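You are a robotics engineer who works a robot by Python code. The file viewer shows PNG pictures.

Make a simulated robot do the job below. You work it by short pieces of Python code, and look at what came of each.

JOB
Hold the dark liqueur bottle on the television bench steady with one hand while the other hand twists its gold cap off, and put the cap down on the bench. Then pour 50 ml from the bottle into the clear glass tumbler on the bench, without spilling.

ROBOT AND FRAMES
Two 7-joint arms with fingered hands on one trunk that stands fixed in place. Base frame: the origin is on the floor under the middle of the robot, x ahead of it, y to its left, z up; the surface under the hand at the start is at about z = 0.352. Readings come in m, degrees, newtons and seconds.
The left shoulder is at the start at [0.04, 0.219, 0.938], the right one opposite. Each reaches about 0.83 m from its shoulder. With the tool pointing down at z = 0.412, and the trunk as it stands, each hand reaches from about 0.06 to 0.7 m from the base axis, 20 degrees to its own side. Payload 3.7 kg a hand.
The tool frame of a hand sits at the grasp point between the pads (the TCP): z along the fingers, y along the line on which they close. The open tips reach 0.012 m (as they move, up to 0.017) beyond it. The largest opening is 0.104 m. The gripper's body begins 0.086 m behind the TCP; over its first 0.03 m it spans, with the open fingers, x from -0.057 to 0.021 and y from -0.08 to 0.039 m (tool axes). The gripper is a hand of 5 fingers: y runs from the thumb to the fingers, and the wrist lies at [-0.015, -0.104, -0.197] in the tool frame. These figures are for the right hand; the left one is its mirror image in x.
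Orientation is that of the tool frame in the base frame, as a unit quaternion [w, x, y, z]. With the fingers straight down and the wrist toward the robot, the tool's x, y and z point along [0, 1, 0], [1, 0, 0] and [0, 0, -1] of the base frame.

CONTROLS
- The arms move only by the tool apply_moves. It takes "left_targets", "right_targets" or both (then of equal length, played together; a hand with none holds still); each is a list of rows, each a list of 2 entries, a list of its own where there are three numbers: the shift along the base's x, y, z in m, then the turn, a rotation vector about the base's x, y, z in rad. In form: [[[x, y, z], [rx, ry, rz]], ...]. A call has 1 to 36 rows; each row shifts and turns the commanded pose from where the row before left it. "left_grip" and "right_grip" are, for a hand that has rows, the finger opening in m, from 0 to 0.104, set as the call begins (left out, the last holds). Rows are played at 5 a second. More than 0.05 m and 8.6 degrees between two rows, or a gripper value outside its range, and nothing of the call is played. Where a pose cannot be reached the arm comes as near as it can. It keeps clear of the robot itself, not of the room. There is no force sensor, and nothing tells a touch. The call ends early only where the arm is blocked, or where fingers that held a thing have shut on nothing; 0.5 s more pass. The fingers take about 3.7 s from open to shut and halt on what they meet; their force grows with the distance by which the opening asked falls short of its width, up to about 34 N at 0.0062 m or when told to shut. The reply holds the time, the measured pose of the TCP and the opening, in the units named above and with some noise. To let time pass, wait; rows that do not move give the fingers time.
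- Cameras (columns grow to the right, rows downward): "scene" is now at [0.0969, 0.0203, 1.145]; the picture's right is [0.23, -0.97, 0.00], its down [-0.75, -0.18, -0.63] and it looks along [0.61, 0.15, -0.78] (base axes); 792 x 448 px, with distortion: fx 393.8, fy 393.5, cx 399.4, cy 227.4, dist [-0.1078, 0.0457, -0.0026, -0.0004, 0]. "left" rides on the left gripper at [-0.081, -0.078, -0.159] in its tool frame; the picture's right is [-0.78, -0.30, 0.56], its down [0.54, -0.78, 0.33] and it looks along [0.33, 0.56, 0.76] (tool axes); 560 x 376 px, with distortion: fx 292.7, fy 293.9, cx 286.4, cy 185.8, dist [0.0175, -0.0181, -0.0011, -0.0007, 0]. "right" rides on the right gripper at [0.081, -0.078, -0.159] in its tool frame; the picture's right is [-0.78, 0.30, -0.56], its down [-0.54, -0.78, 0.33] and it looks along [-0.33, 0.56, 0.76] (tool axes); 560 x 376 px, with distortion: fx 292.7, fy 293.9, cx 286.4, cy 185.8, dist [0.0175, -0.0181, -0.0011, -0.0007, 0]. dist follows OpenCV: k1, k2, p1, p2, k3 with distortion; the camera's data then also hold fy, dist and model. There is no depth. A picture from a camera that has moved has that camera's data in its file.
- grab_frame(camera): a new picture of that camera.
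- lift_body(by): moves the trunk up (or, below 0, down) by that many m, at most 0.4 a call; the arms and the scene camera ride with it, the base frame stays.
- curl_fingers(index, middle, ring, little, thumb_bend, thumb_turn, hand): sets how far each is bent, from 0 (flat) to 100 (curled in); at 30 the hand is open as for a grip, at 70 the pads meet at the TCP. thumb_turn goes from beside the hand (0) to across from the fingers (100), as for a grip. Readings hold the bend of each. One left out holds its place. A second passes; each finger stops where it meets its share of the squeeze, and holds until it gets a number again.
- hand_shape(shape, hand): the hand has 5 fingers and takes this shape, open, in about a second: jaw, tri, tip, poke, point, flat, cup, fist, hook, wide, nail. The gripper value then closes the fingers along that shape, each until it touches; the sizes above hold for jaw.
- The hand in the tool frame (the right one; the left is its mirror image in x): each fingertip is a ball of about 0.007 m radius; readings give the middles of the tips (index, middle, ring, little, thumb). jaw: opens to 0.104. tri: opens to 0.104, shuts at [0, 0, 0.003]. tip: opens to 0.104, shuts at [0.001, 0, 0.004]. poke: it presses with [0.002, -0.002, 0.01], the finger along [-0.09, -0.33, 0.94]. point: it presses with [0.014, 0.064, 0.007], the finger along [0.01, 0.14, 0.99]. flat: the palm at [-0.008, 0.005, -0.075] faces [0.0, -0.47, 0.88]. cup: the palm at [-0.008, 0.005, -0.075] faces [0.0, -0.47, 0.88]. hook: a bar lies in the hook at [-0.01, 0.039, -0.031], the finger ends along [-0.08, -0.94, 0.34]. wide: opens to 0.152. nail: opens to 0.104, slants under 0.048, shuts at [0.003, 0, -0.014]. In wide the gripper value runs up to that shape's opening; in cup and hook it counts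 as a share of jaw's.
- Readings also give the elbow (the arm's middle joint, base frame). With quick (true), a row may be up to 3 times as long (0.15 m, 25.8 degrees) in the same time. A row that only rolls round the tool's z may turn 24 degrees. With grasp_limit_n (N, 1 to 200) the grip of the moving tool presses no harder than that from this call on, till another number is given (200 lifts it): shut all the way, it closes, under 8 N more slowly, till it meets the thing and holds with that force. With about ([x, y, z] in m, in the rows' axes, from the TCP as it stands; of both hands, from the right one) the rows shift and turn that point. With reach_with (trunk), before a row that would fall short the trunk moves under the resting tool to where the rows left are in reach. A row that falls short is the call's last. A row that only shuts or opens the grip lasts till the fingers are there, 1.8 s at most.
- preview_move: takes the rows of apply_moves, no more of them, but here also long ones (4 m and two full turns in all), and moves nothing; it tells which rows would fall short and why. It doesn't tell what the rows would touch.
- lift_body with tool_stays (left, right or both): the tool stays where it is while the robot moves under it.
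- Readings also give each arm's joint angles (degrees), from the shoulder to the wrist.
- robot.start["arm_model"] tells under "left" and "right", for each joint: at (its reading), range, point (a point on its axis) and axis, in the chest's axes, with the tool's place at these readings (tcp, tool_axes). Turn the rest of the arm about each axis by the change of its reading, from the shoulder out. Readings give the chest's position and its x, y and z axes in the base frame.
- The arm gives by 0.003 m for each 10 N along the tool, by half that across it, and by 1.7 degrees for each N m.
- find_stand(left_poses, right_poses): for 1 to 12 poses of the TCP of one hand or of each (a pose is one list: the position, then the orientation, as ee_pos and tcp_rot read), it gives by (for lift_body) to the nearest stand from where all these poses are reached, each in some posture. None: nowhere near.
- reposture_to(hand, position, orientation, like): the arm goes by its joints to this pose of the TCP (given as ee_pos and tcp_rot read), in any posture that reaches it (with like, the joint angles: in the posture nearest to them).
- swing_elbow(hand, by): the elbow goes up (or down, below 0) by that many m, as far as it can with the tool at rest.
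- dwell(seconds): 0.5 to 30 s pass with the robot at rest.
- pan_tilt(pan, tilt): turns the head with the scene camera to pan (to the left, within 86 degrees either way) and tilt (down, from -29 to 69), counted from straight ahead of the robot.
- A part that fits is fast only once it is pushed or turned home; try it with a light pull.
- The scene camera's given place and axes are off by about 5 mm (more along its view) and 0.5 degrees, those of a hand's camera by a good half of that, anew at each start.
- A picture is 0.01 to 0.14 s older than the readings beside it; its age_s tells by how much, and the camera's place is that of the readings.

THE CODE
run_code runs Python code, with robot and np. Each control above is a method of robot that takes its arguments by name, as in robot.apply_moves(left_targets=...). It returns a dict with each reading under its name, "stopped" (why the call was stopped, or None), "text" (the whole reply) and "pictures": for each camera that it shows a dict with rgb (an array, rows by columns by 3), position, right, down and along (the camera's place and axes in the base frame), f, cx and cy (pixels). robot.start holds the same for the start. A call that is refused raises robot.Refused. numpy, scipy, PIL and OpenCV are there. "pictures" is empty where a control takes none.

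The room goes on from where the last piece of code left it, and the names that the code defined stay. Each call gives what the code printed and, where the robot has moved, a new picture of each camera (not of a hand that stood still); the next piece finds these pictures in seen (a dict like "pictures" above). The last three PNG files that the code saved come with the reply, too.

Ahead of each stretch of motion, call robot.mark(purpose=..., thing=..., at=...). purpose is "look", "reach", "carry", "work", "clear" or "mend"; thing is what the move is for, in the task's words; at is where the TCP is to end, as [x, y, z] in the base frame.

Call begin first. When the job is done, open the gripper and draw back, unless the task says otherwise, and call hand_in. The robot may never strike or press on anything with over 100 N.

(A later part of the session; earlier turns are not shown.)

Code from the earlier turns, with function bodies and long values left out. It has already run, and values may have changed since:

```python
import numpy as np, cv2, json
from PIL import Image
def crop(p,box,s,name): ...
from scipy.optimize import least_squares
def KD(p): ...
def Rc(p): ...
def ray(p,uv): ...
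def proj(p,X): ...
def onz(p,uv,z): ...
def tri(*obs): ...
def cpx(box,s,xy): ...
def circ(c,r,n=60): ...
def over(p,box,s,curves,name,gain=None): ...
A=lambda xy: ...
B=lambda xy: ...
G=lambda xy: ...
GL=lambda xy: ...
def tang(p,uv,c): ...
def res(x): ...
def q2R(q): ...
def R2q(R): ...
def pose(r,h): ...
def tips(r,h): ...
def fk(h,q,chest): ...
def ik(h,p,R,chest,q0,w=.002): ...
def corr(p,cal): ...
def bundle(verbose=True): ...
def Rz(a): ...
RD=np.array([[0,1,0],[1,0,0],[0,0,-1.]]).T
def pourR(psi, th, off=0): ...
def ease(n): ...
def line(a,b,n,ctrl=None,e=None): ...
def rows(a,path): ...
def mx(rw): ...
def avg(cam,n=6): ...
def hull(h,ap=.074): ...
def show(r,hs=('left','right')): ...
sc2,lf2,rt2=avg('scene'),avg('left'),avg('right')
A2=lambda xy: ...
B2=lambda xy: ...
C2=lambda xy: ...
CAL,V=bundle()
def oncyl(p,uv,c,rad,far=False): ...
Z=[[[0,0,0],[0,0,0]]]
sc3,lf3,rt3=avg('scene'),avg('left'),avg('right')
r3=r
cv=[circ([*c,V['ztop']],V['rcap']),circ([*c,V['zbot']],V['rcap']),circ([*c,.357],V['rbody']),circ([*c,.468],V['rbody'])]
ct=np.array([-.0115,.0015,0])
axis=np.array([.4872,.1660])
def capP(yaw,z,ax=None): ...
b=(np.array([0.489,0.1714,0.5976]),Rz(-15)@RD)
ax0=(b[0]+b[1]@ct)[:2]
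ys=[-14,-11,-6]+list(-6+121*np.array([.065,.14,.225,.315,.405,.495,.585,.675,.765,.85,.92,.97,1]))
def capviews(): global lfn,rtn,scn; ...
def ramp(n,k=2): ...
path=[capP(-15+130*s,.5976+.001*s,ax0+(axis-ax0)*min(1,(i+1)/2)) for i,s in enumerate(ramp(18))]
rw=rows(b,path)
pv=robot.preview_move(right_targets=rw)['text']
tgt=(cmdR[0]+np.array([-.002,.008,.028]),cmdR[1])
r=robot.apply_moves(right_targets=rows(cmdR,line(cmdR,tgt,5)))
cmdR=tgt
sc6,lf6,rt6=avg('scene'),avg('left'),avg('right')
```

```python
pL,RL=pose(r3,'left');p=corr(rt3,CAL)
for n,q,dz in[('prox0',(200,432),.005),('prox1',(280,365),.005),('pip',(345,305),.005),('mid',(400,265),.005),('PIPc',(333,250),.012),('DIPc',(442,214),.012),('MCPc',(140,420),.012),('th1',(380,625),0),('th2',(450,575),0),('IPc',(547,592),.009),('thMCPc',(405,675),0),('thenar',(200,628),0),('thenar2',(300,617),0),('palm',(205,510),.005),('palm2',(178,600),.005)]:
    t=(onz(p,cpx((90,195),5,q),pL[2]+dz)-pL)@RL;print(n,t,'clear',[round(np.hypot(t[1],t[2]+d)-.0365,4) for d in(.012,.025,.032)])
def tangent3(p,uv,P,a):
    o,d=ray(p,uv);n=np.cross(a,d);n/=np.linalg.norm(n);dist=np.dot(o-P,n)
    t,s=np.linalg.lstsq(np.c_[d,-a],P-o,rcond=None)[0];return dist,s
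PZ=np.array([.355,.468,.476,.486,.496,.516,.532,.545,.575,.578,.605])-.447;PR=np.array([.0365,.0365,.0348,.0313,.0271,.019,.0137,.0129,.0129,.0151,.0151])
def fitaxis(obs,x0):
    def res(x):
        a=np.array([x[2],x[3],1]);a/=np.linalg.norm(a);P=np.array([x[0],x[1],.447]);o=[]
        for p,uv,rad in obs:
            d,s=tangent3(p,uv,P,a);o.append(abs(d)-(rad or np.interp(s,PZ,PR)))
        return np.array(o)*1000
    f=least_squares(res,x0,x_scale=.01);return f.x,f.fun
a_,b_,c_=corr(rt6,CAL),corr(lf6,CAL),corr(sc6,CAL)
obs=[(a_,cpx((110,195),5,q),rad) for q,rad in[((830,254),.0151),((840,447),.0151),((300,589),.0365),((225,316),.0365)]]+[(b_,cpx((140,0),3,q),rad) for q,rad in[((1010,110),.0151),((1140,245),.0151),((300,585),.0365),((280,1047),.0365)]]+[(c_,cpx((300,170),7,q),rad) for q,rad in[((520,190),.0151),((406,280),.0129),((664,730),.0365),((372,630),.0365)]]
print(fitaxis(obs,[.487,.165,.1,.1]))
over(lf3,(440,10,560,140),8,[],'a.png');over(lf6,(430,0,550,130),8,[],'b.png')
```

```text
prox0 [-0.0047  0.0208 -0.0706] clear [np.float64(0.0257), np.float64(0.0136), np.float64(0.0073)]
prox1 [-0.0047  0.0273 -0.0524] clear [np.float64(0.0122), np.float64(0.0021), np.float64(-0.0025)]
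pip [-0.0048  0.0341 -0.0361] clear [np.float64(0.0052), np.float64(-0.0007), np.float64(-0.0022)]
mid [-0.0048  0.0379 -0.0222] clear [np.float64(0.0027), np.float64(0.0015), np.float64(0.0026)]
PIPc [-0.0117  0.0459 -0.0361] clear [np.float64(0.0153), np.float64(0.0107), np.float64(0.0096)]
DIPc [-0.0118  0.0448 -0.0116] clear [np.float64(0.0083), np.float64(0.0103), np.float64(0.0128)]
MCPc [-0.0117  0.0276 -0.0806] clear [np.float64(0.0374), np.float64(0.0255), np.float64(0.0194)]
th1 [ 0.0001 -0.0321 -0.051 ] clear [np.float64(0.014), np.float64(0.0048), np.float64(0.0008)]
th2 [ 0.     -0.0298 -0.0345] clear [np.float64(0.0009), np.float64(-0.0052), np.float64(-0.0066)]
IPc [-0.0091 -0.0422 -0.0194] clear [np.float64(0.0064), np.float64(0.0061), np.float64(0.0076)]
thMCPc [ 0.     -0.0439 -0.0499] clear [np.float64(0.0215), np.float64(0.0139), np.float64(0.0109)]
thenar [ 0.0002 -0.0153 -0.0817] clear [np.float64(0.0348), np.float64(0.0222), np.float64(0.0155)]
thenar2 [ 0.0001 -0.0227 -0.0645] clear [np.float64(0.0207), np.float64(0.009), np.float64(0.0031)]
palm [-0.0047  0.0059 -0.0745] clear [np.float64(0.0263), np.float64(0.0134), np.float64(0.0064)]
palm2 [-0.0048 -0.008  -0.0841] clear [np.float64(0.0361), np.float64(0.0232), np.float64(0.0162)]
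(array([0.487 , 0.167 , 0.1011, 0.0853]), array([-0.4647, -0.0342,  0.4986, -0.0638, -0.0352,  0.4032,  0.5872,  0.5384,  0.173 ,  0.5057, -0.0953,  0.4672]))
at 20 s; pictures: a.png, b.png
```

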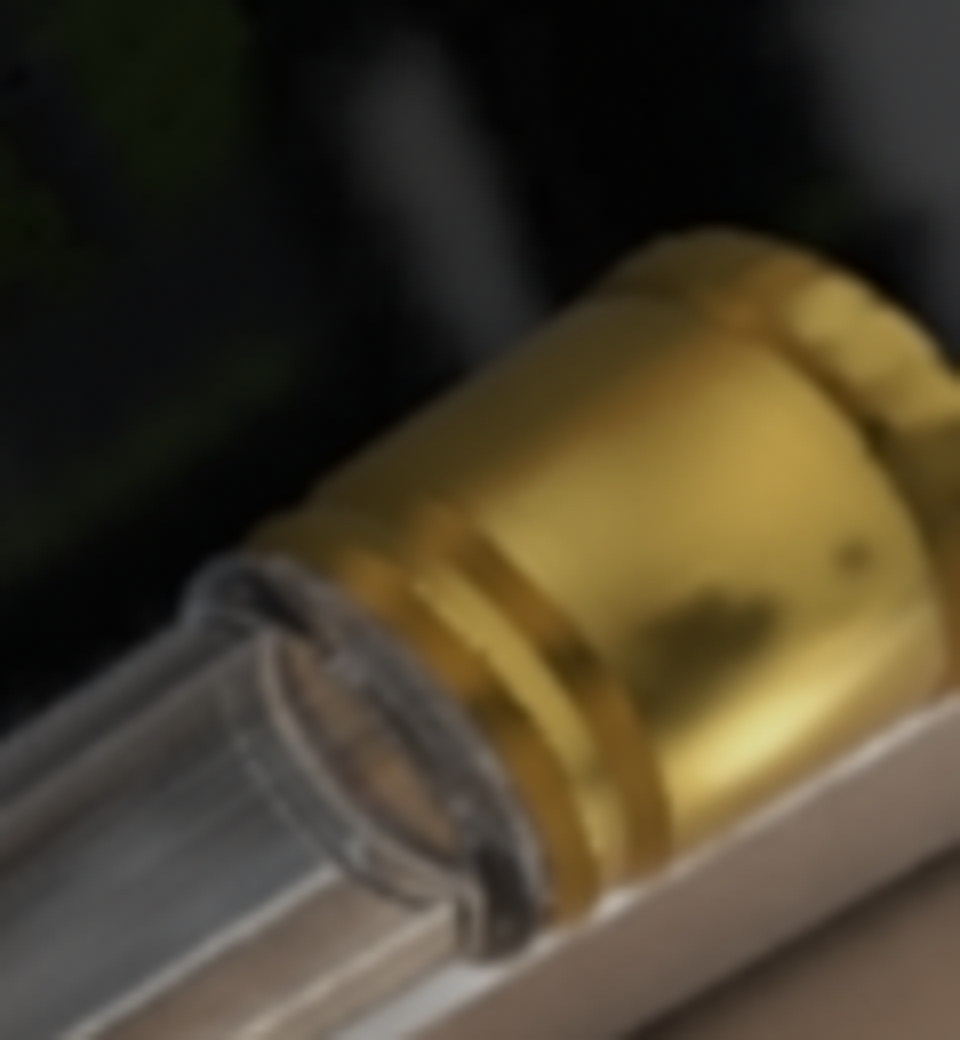

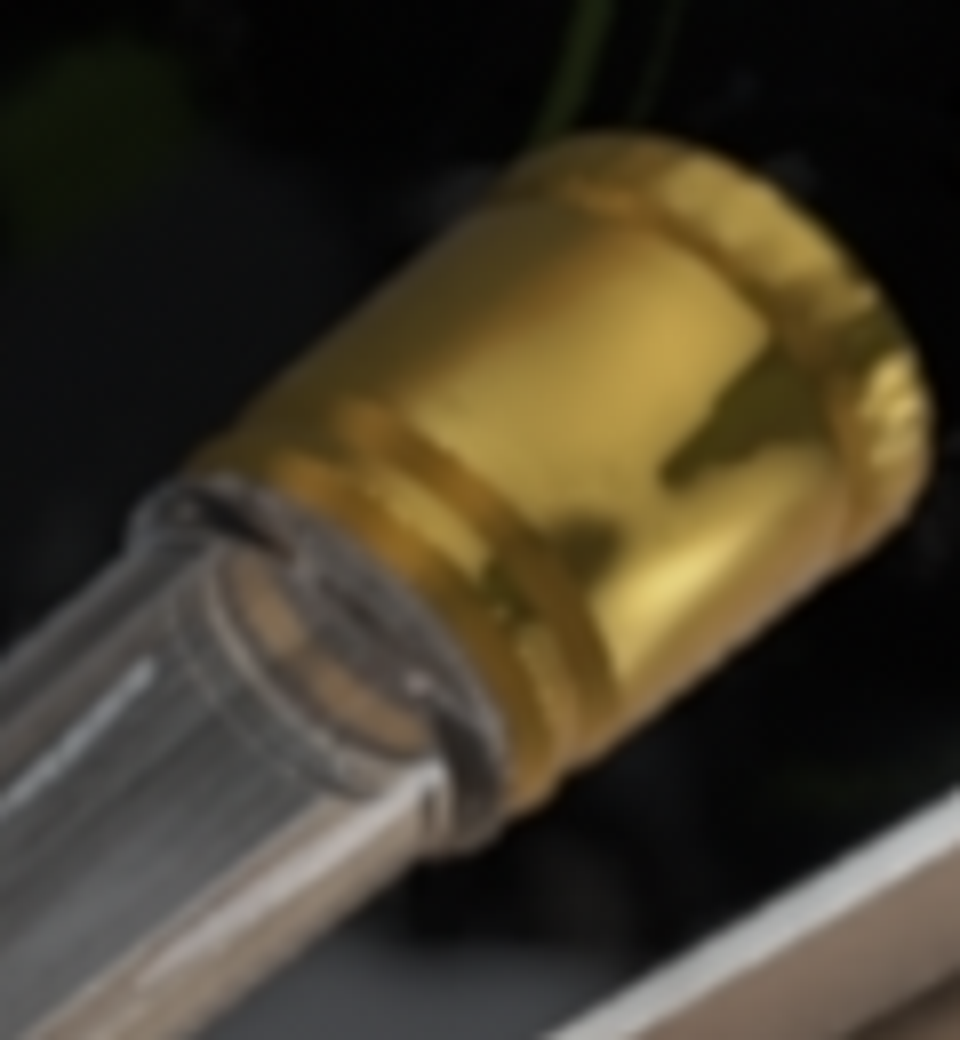

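```python
robot.mark(purpose="mend",thing="dark liqueur bottle",at=list(r['left_ee_pos']))
r=robot.curl_fingers(index=52,middle=50,ring=47,little=45,thumb_bend=58,thumb_turn=100,hand='left');show(r);print(r['text'][:700])
sc7,lf7,rt7=avg('scene'),avg('left'),avg('right');r7=r
over(corr(rt7,CAL),(110,195,330,356),5,cv+[tips(r,'left'),tips(r,'right')],'a.png')
over(corr(lf7,CAL),(140,0,560,376),3,cv,'b.png')
```

```text
t 21.2 stopped None
left [0.4927, 0.1571, 0.4493] [0.628, 0.326, 0.626, -0.328] gap 0.0598 bend [48.0, 48.0, 47.0, 47.0, 41.0, 100.0] 
  tips [[-0.0057, 0.0351, 0.0037], [0.012, 0.0352, 0.0054], [0.0283, 0.0369, 0.0001], [0.042, 0.0384, -0.0105], [0.002, -0.039, 0.0039]] 
  q [-7.6, -0.6, 7.8, 83.6, 117.2, -29.4, -29.9] elbow [0.0157, 0.2161, 0.5234]
right [0.477, 0.1681, 0.6261] [0.0, -0.217, 0.976, 0.0] gap 0.0018 bend [68.0, 71.0, 71.0, 71.0, 65.0, 100.0] 
  tips [[0.0079, 0.0063, 0.0046], [-0.0106, 0.0028, 0.0041], [-0.0271, 0.0032, -0.0001], [-0.0416, 0.0043, -0.0122], [-0.0001, -0.006, -0.0008]] 
  q [84.0, -9.3, -81.0, 46.1, 111.7, -75.1, -63.9] elbow [0.3494, -0.1485, 0.8099]
t: 21.2
left_ee_pos: [0.4927, 0.1571, 0.4493]
left_tcp_rot: [0.628, 0.326, 0.626, -0.328]
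left_finger_gap: 0.0598
left_shape: fingers
left_bend: [48.0, 48.0, 47.0, 47.0, 41.0, 100.0]
left_fingertips: [[-0.0057, 0.0351, 0.0037], [0.012, 0.0352, 0.0054], [0.0283, 0.0369, 0.0001], [0.042, 0.0384, -0.0105], [0.002, -0.039, 0.0039]]
left_joint angles: [-7.6, -0.6, 7.8, 83.6, 117.2, -29.4, -29.9]
left_elbow: [0.0157, 0.2161, 0.5234]
right_ee_pos: [0.477, 0.1681, 0.6261]
right_tcp_rot: [0.0, -0.217, 0.976, 0.0]
right_finger_gap: 0.0018
right_shape: jaw
right_bend: [68.0, 71.0, 71.0, 71.0, 65.0, 100.0]
right_fingertips: [[0.0079, 0.0063, 0.0046], [-0.0106, 0.0028, 0.0041], [-0.0271, 0.0032, -0.0001]
at 21 s; pictures: scene, left, a.png, b.png
```

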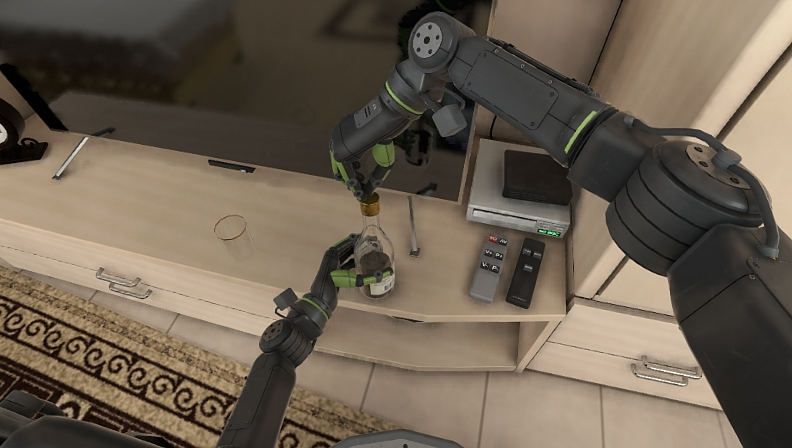

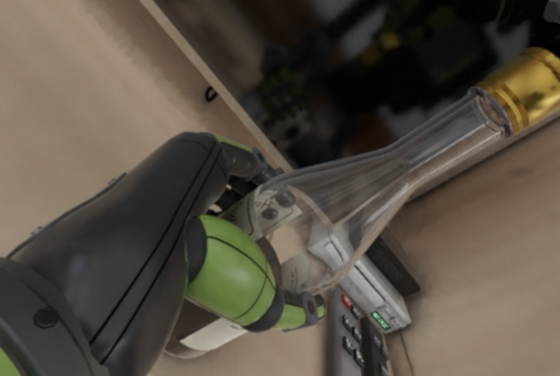

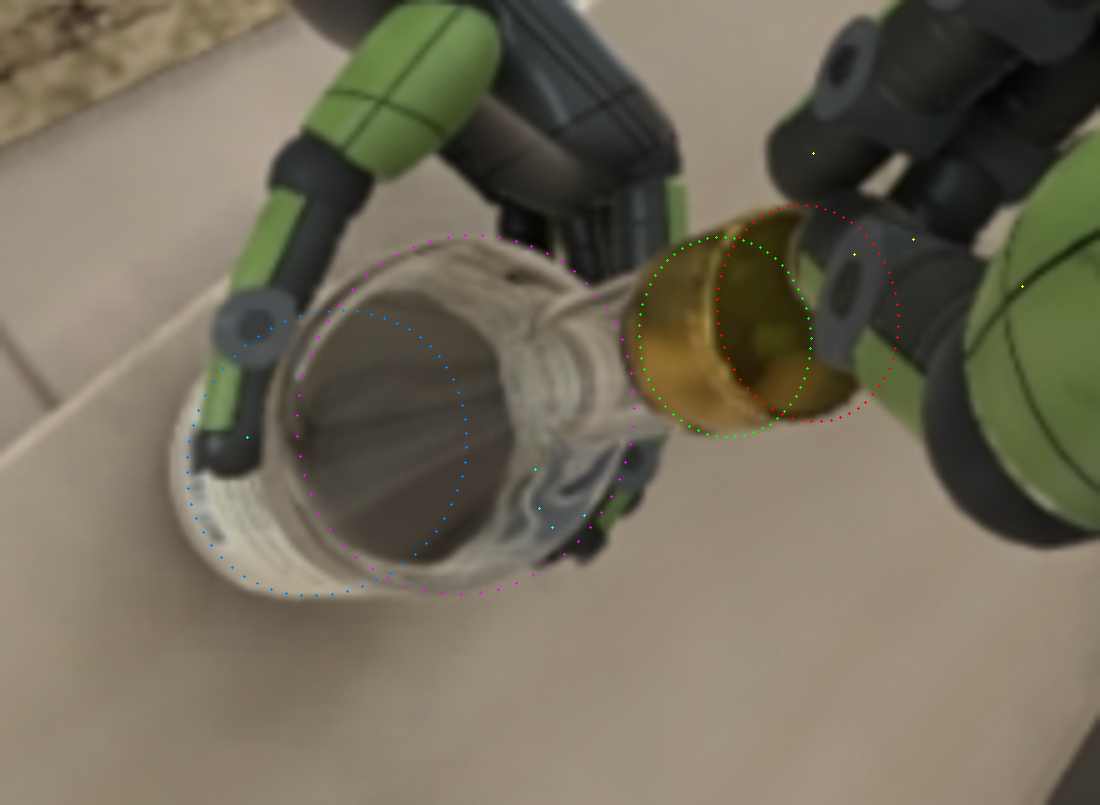

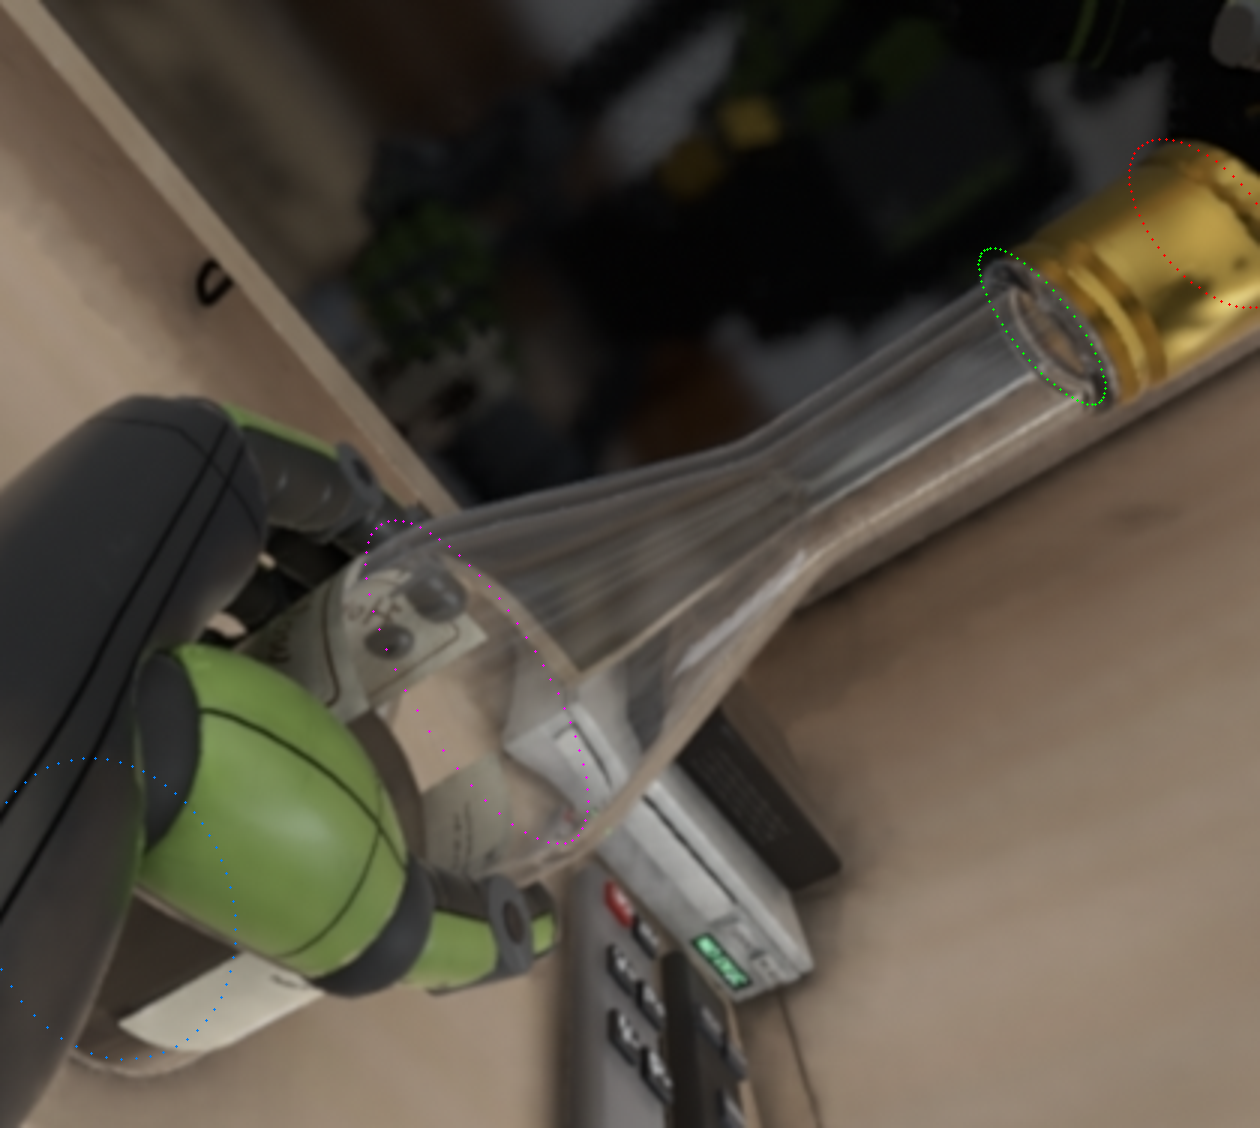

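```python
robot.mark(purpose="mend",thing="gold cap",at=[.485,.164,.597])
r=robot.hand_shape(shape='tri',hand='right');show(r,['right'])
rt8=avg('right',4)
def fitcirc(p,uvs,z,rad=None):
    X=np.array([onz(p,uv,z)[:2] for uv in uvs])
    f=least_squares(lambda x:(np.linalg.norm(X-x[:2],axis=1)-(rad or x[2]))*1000,[*X.mean(0),.015]);return f.x
def goldmask(p):
    h=cv2.cvtColor(p['rgb'],cv2.COLOR_RGB2HSV);m=((h[...,0]>12)&(h[...,0]<33)&(h[...,1]>125)).astype(np.uint8)
    m=cv2.morphologyEx(m,cv2.MORPH_OPEN,np.ones((3,3)));n,l,st,_=cv2.connectedComponentsWithStats(m);return (l==1+np.argmax(st[1:,4])).astype(np.uint8)
def fitcap(p,x0,dz=0):
    m=goldmask(p);ct_=max(cv2.findContours(m,0,1)[0],key=len)[:,0].astype(float);q=corr(p,CAL)
    def sil(x): return cv2.convexHull(proj(q,np.r_[circ([*x,V['ztop']+dz-.0005],.0149),circ([*x,V['zbot']+dz],.0149)]).astype(np.float32))
    def res(x):
        s=sil(x/1000);return [cv2.pointPolygonTest(s,tuple(u),True)-.5 for u in ct_]
    f=least_squares(res,np.array(x0)*1000,diff_step=2e-4,loss='cauchy',f_scale=1);return f.x/1000
cp=fitcap(rt8,[.485,.164]);print(cp,fitcap(rt2,[.487,.165]),fitcap(rt3,[.487,.169]))
if np.linalg.norm(cp-[.485,.164])<.005:
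    b=pose(r,'right');path=[]
    for s in ramp(18):
        u=min(1,s*2);w=np.clip((s-.45)/.55,0,1)
        path.append((np.r_[b[0][:2]*(1-u)+cp*u,b[0][2]*(1-w)+.597*w],Rz(115-130*s)@RD))
    r=robot.apply_moves(right_targets=rows(b,path),right_grip=.048);show(r);print(path[-1][0])
capviews();rt9=rtn;lf9=lfn;cp2=fitcap(rtn,cp);print(cp2)
over(corr(rtn,CAL),(130,160,380,350),4,[tips(r,'right'),circ([*cp2,V['ztop']],.015),circ([*cp2,V['zbot']],.015)],'b.png')
```

```text
t 22.1 stopped None
right [0.4769, 0.1682, 0.6262] [0.0, -0.217, 0.976, 0.0] gap 0.0968 bend [30.0, 32.0, 94.0, 94.0, 35.0, 98.0] 
  tips [[0.0092, 0.0578, 0.0024], [-0.0093, 0.056, 0.0048], [-0.025, -0.0079, -0.0541], [-0.0358, -0.0092, -0.0575], [0.0001, -0.0571, 0.0021]] 
  q [84.1, -9.3, -81.0, 46.1, 111.7, -75.1, -63.9] elbow [0.3494, -0.1485, 0.8099]
[0.4849 0.1634] [0.4869 0.165 ] [0.4883 0.1691]
t 26.5 stopped None
left [0.4926, 0.1574, 0.4492] [0.628, 0.327, 0.626, -0.327] gap 0.0598 bend [48.0, 48.0, 47.0, 47.0, 41.0, 100.0] 
  tips [[-0.0057, 0.0351, 0.0037], [0.012, 0.0352, 0.0054], [0.0283, 0.0369, 0.0001], [0.0418, 0.0397, -0.0119], [0.002, -0.039, 0.0039]] 
  q [-7.6, -0.7, 7.9, 83.4, 117.2, -29.5, -30.0] elbow [0.0172, 0.2177, 0.5216]
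right [0.4844, 0.1633, 0.5972] [0.0, 0.795, 0.607, 0.001] gap 0.0479 bend [51.0, 52.0, 95.0, 96.0, 51.0, 100.0] 
  tips [[0.008, 0.031, 0.0039], [-0.0089, 0.031, 0.0042], [-0.0258, -0.0074, -0.0554], [-0.036, -0.0082, -0.061], [-0.0002, -0.032, 0.0023]] 
  q [84.4, -15.5, -92.7, 70.2, 49.0, -94.2, 100.9] elbow [0.3401, -0.1179, 0.8089]
[0.4849 0.1634 0.597 ]
[0.4835 0.1671]
at 26 s; pictures: scene, right, a.png, b.png
```

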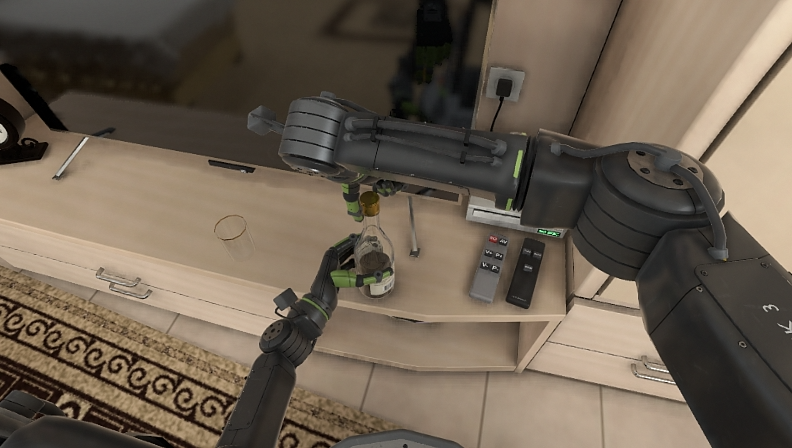

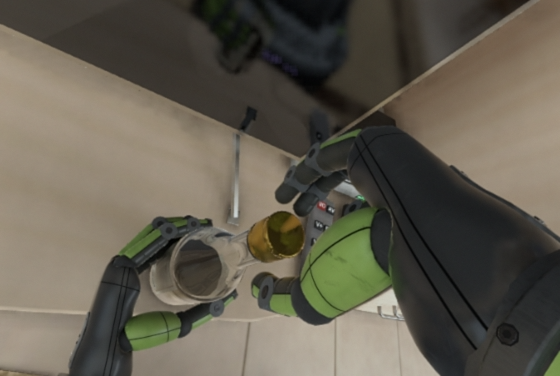

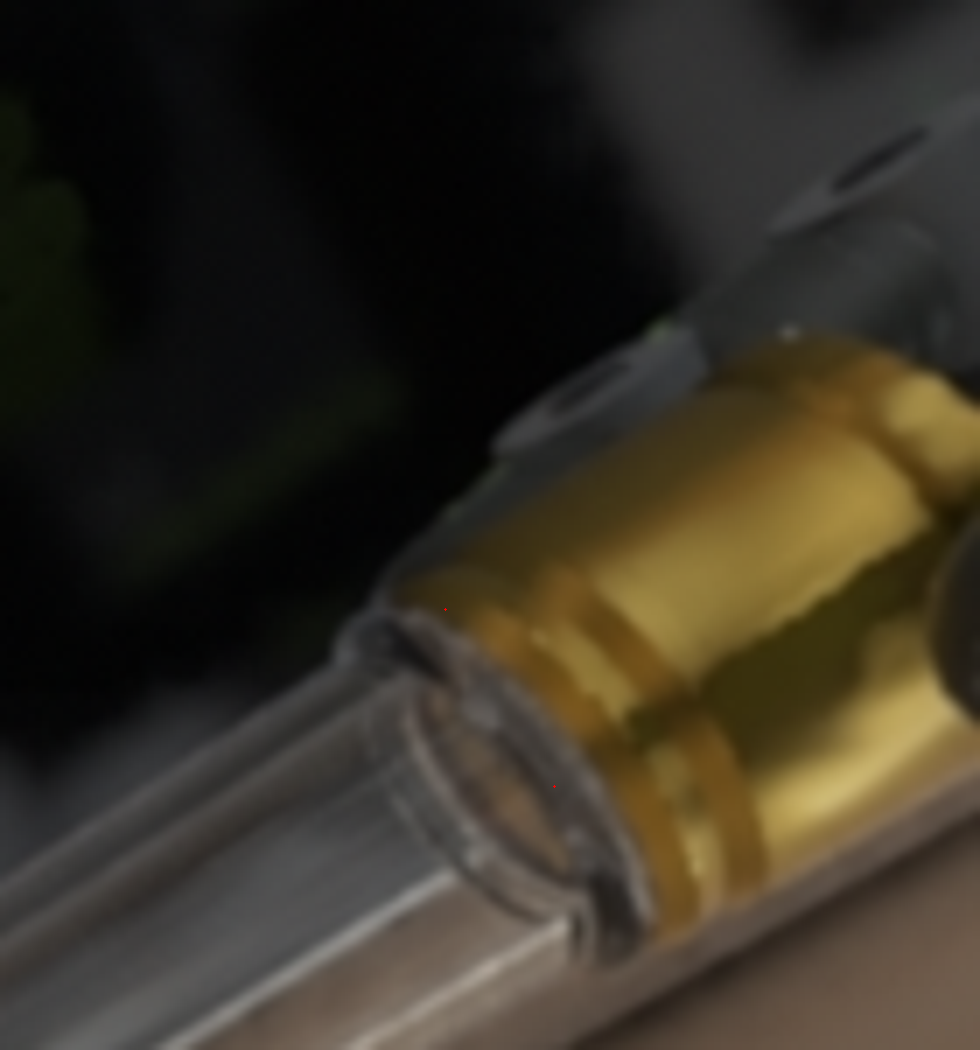

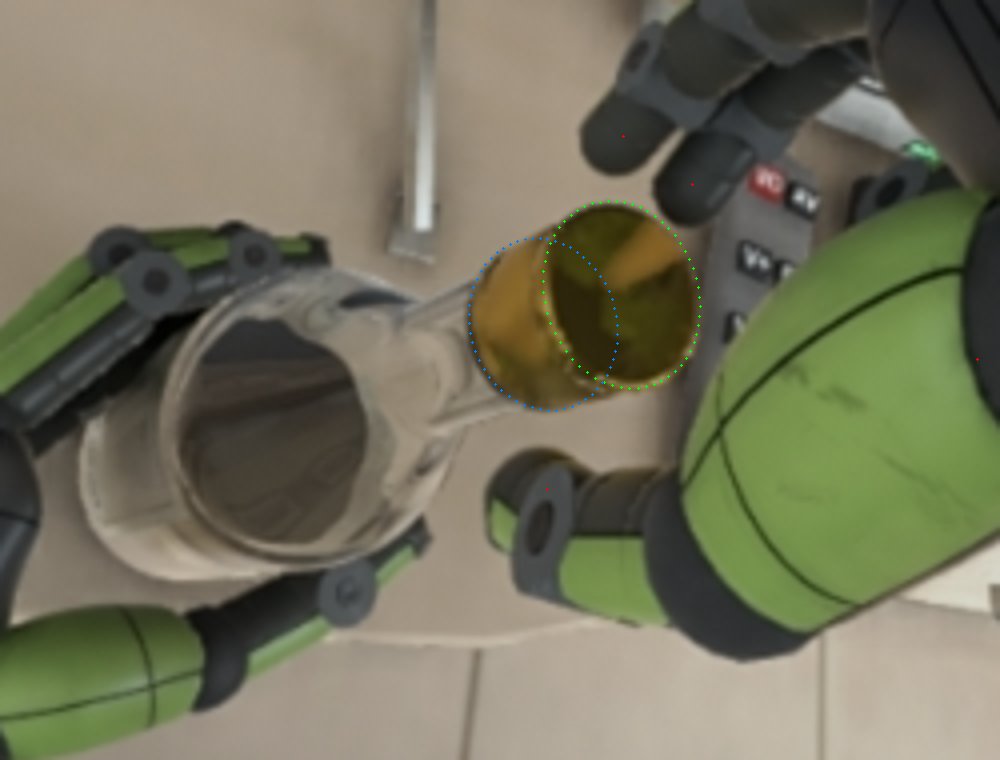

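```python
robot.mark(purpose="reach",thing="gold cap",at=[.4847,.1655,.597])
r=robot.apply_moves(right_targets=[[[.0003,.0023,0],[0,0,0]]]+Z*5,right_grip=.020);show(r)
capviews();rt10=rtn;lf10=lfn;r10=r;cp2=fitcap(rtn,cp);print(cp2,(np.r_[cp2,.6]-pose(r,'right')[0])@pose(r,'right')[1])
```

```text
t 28.1 stopped None
left [0.492, 0.1564, 0.4479] [0.628, 0.327, 0.626, -0.327] gap 0.0598 bend [48.0, 48.0, 47.0, 47.0, 41.0, 100.0] 
  tips [[-0.0057, 0.0351, 0.0037], [0.012, 0.0352, 0.0054], [0.0283, 0.0369, 0.0001], [0.0418, 0.0397, -0.0119], [0.002, -0.039, 0.0039]] 
  q [-7.6, -0.6, 8.0, 83.4, 117.2, -29.6, -30.1] elbow [0.0172, 0.2177, 0.5216]
right [0.4856, 0.1656, 0.5982] [0.0, 0.794, 0.607, 0.002] gap 0.0217 bend [61.0, 61.0, 100.0, 100.0, 59.0, 100.0] 
  tips [[0.0093, 0.0185, 0.0037], [-0.0082, 0.0186, 0.0036], [-0.0248, -0.0078, -0.0625], [-0.036, -0.0086, -0.0682], [-0.0001, -0.0212, 0.0031]] 
  q [84.4, -16.0, -92.8, 69.4, 49.0, -94.0, 100.6] elbow [0.3386, -0.1116, 0.809]
[0.4846 0.1659] [ 0.0001 -0.001  -0.0018]
at 28 s; pictures: scene, right, a.png, b.png
```

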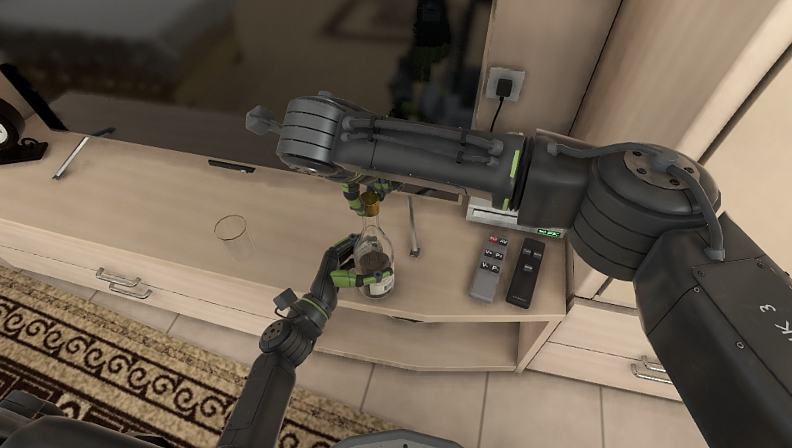

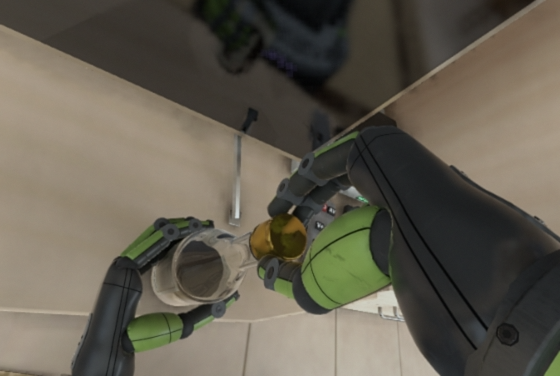

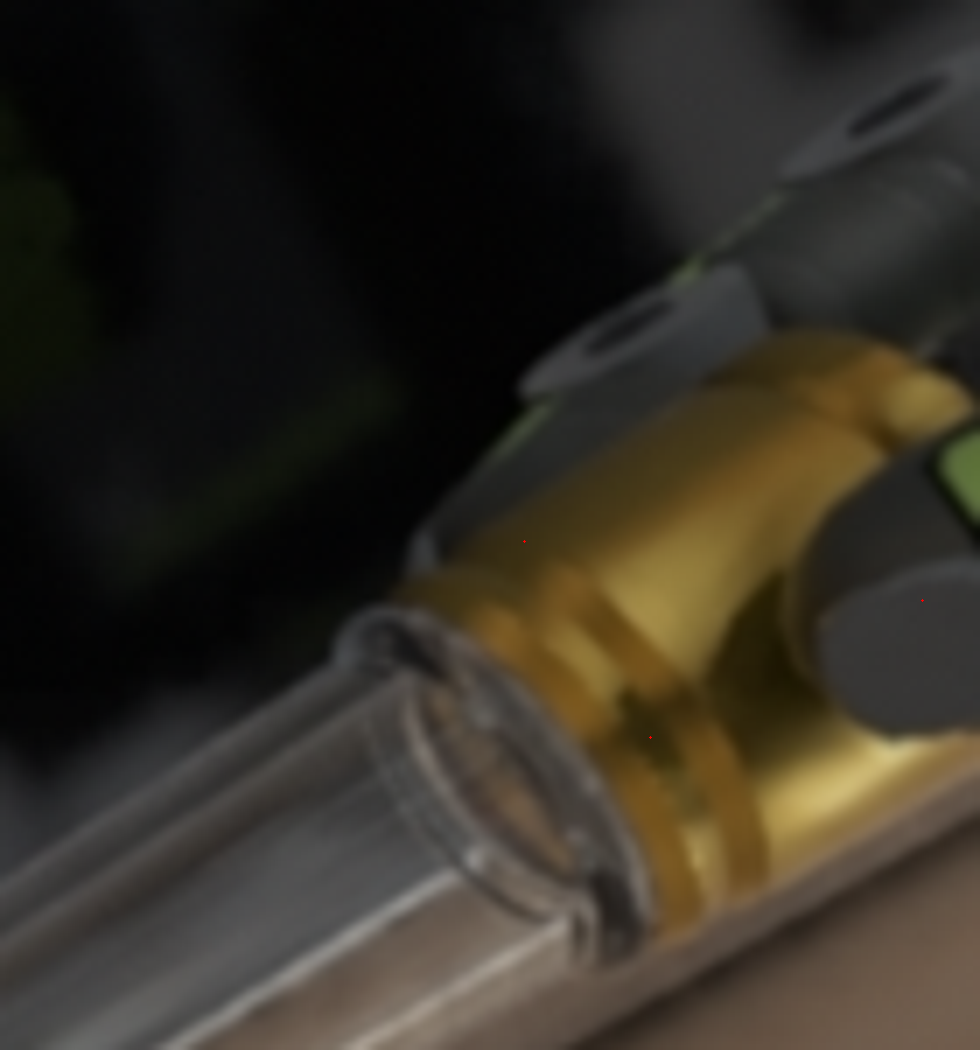

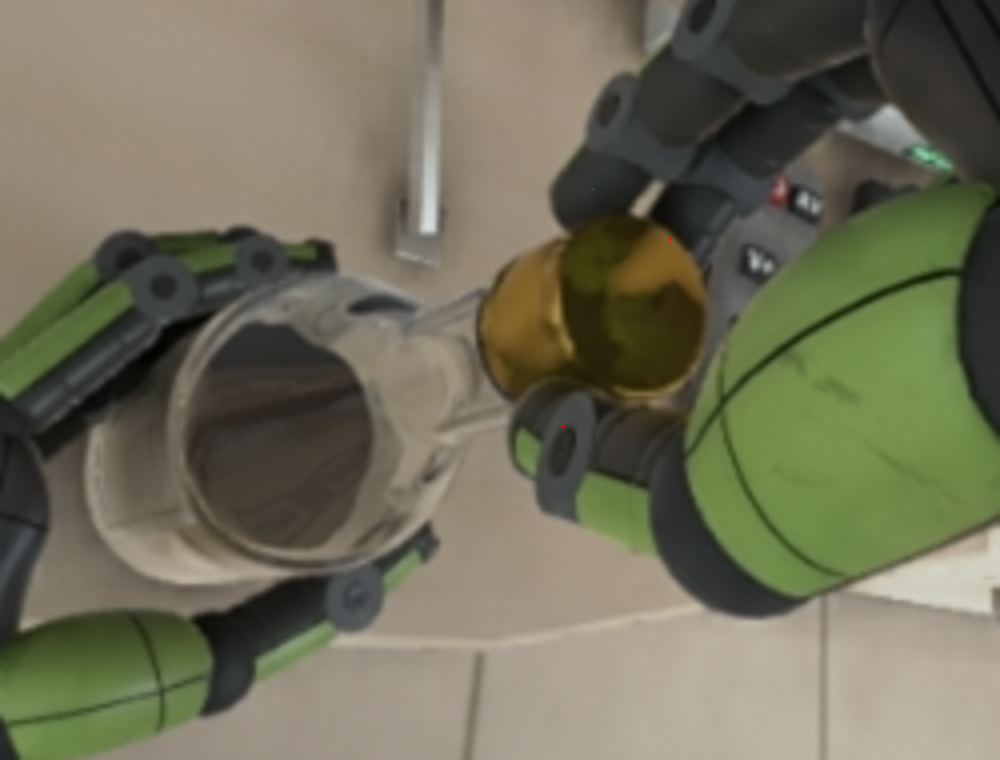

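```python
robot.mark(purpose="work",thing="gold cap",at=[.485,.1655,.598])
def roll(ds): return [[[0,0,0],[0,0,float(np.radians(d))]] for d in ds]
r=robot.apply_moves(right_targets=roll([0,3,6,9,11,11,10]),right_grip=.0165);show(r)
capviews();rt11=rtn;lf11=lfn;cp2=fitcap(rtn,cp);print(cp2,(np.r_[cp2,.6]-pose(r,'right')[0])@pose(r,'right')[1])
def side(ps,box,s,name):
    ims=[np.array(Image.fromarray(p['rgb']).crop(box).resize(((box[2]-box[0])*s,(box[3]-box[1])*s),Image.BICUBIC)) for p in ps];Image.fromarray(np.hstack(ims)).save(name)
side([lf10,lf11],(150,150,350,376),4,'c.png')
```

```text
t 30.0 stopped None
left [0.491, 0.158, 0.4503] [0.63, 0.326, 0.626, -0.324] gap 0.0595 bend [49.0, 49.0, 47.0, 47.0, 41.0, 100.0] 
  tips [[-0.0066, 0.0345, 0.0039], [0.0093, 0.034, 0.0052], [0.0283, 0.0369, 0.0001], [0.0419, 0.0378, -0.0113], [0.0035, -0.0402, 0.0044]] 
  q [-8.0, -0.7, 8.2, 84.1, 117.3, -29.4, -30.0] elbow [0.0125, 0.2162, 0.5161]
right [0.4854, 0.1667, 0.5988] [0.003, 0.464, 0.886, 0.003] gap 0.0171 bend [62.0, 70.0, 100.0, 100.0, 63.0, 100.0] 
  tips [[0.009, 0.0175, 0.0041], [-0.009, 0.0091, 0.0009], [-0.0253, -0.0037, -0.0645], [-0.0364, -0.0063, -0.0702], [-0.0097, -0.0091, -0.0003]] 
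  q [85.7, -0.5, -93.4, 83.3, 54.9, -63.3, 57.9] elbow [0.3548, -0.1929, 0.8099]
[0.4779 0.1715] [ 0.0083 -0.0034 -0.0012]
at 30 s; pictures: scene, right, a.png, b.png, c.png
```

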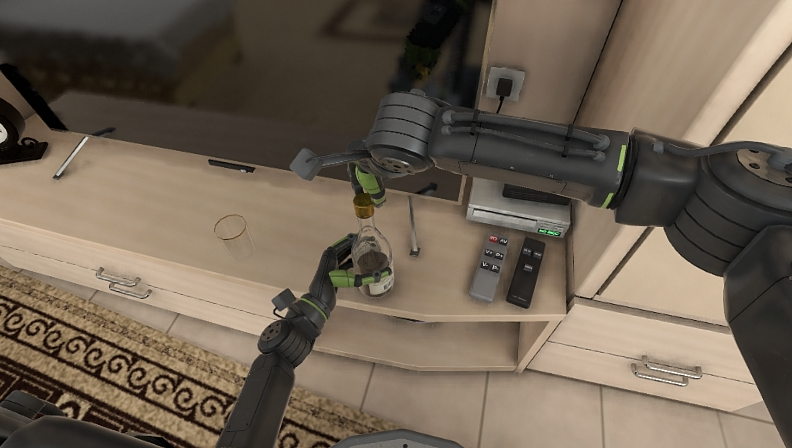

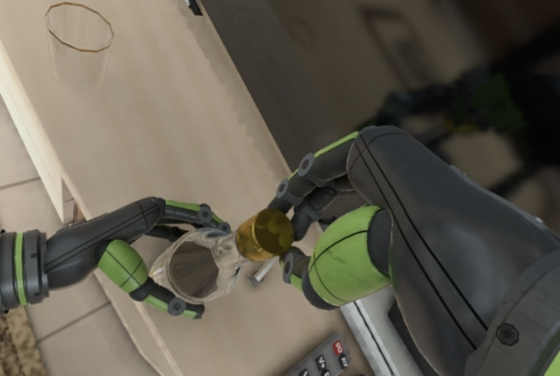

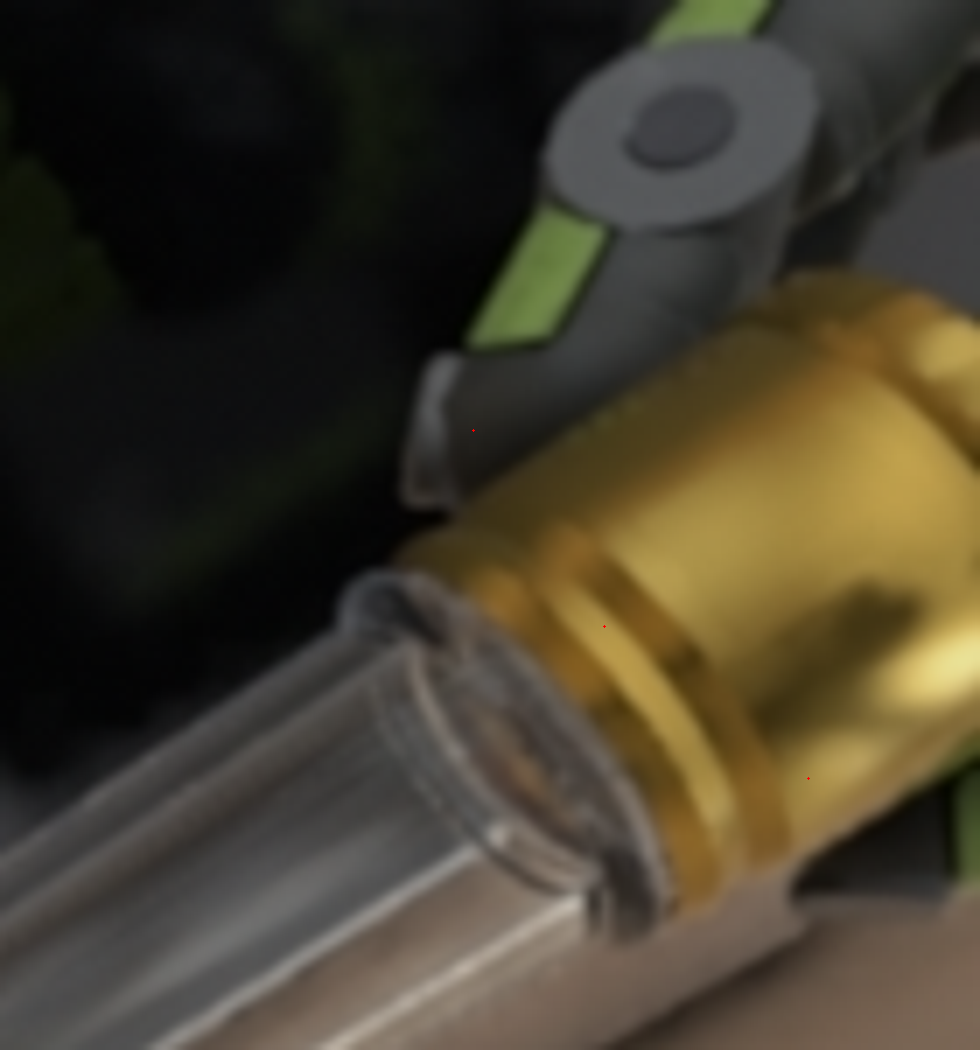

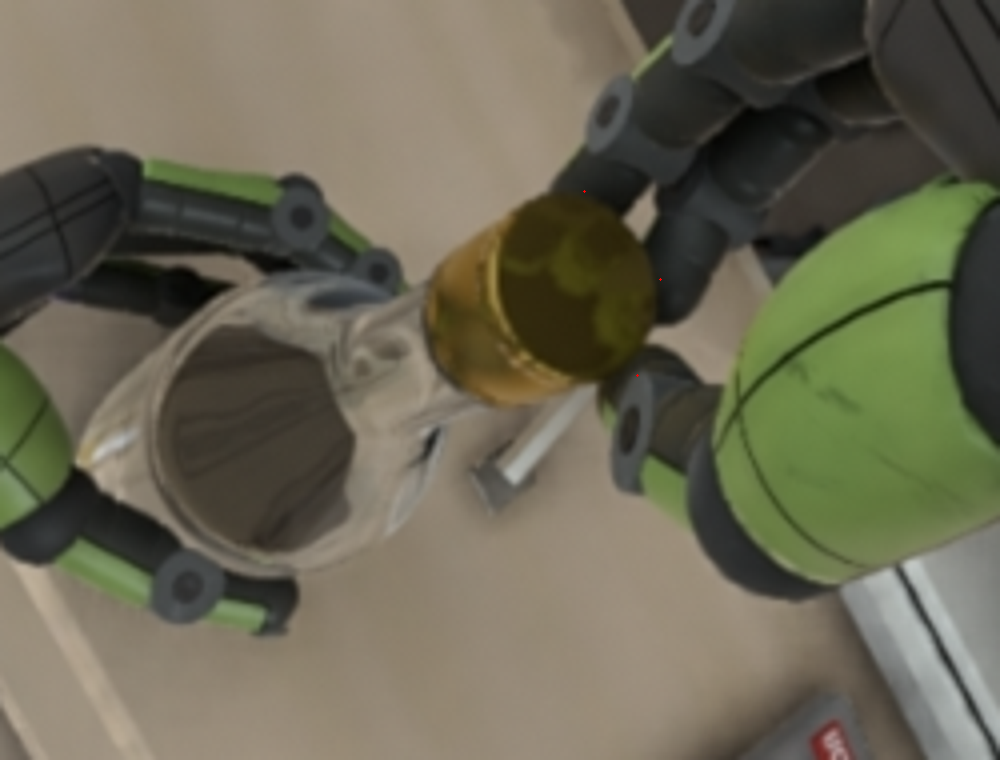

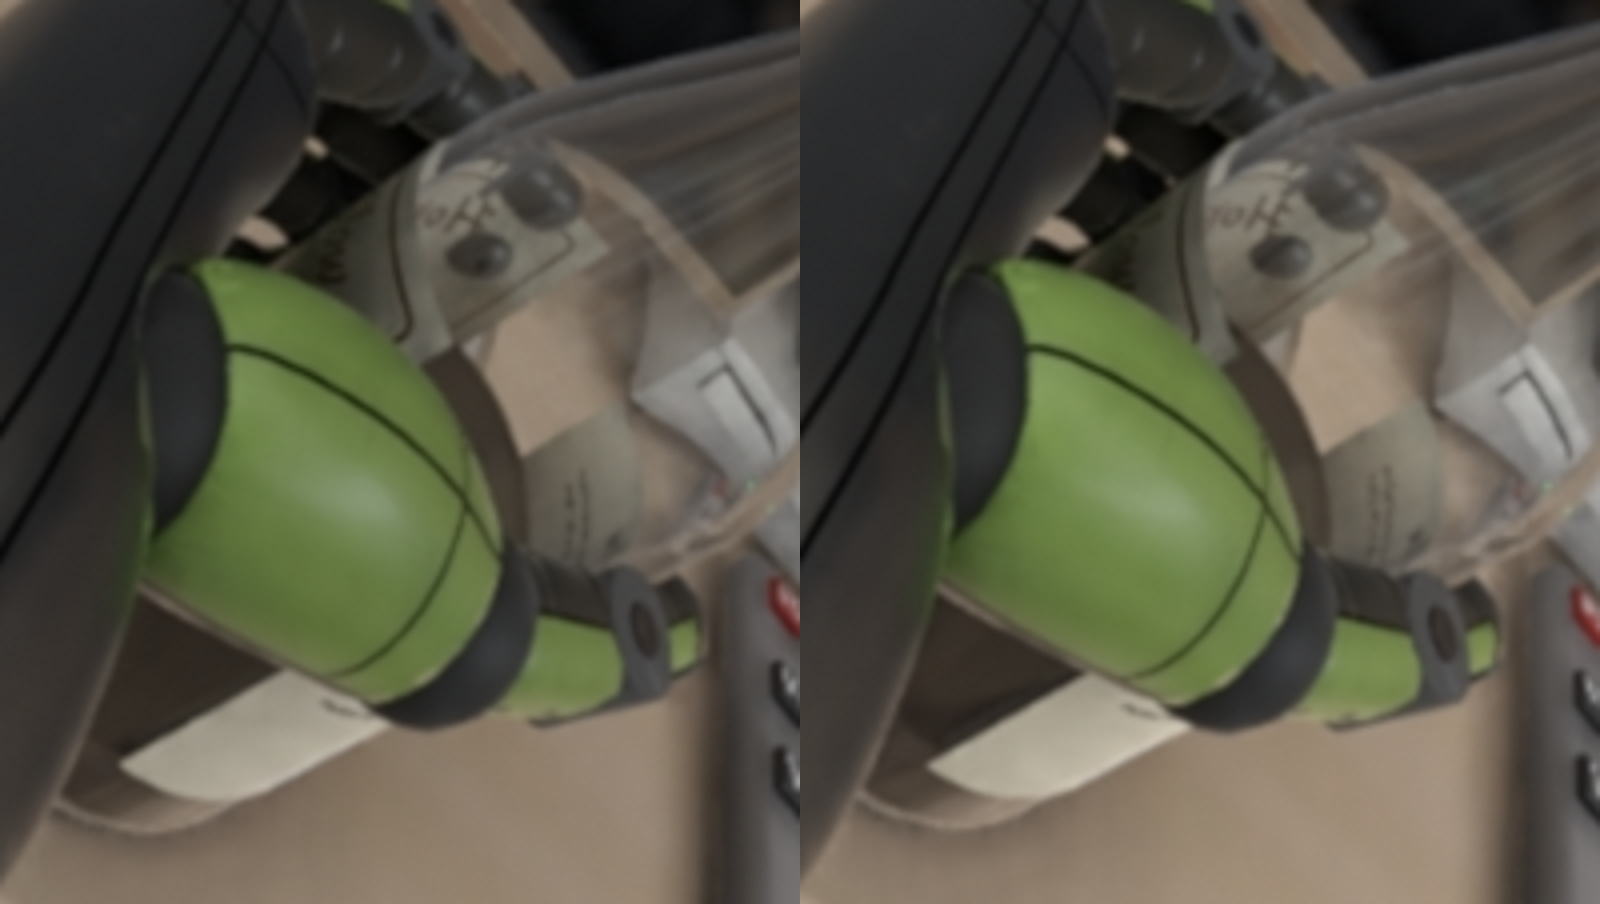

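```python
robot.mark(purpose="mend",thing="gold cap",at=[.485,.1655,.598])
r=robot.apply_moves(right_targets=Z,right_grip=.046);show(r)
capviews();rt12=rtn;lf12=lfn;r12=r;cp2=fitcap(rtn,cp);print(cp2,(np.r_[cp2,.6]-pose(r,'right')[0])@pose(r,'right')[1])
side([lf3,lf9,lf12],(465,70,530,145),8,'c.png')
```

```text
t 31.3 stopped None
left [0.4922, 0.1547, 0.4488] [0.627, 0.327, 0.627, -0.327] gap 0.0594 bend [47.0, 48.0, 47.0, 46.0, 41.0, 100.0] 
  tips [[-0.0077, 0.0363, 0.0043], [0.0108, 0.0354, 0.004], [0.0283, 0.0369, 0.0001], [0.0422, 0.039, -0.011], [0.0028, -0.038, 0.0044]] 
  q [-7.7, -0.4, 7.6, 83.9, 116.9, -29.0, -29.4] elbow [0.0159, 0.2179, 0.5184]
right [0.484, 0.1649, 0.599] [-0.001, 0.463, 0.887, 0.001] gap 0.0462 bend [52.0, 53.0, 95.0, 96.0, 52.0, 100.0] 
  tips [[0.0089, 0.0304, 0.0043], [-0.0096, 0.0297, 0.0041], [-0.0253, -0.0076, -0.0555], [-0.0362, -0.008, -0.0623], [0.0001, -0.0324, 0.0022]] 
  q [85.7, -0.6, -93.3, 83.1, 55.6, -63.5, 57.5] elbow [0.3548, -0.1929, 0.8099]
[0.4849 0.1659] [ 0.0003  0.0013 -0.001 ]
at 31 s; pictures: scene, right, a.png, b.png, c.png
```

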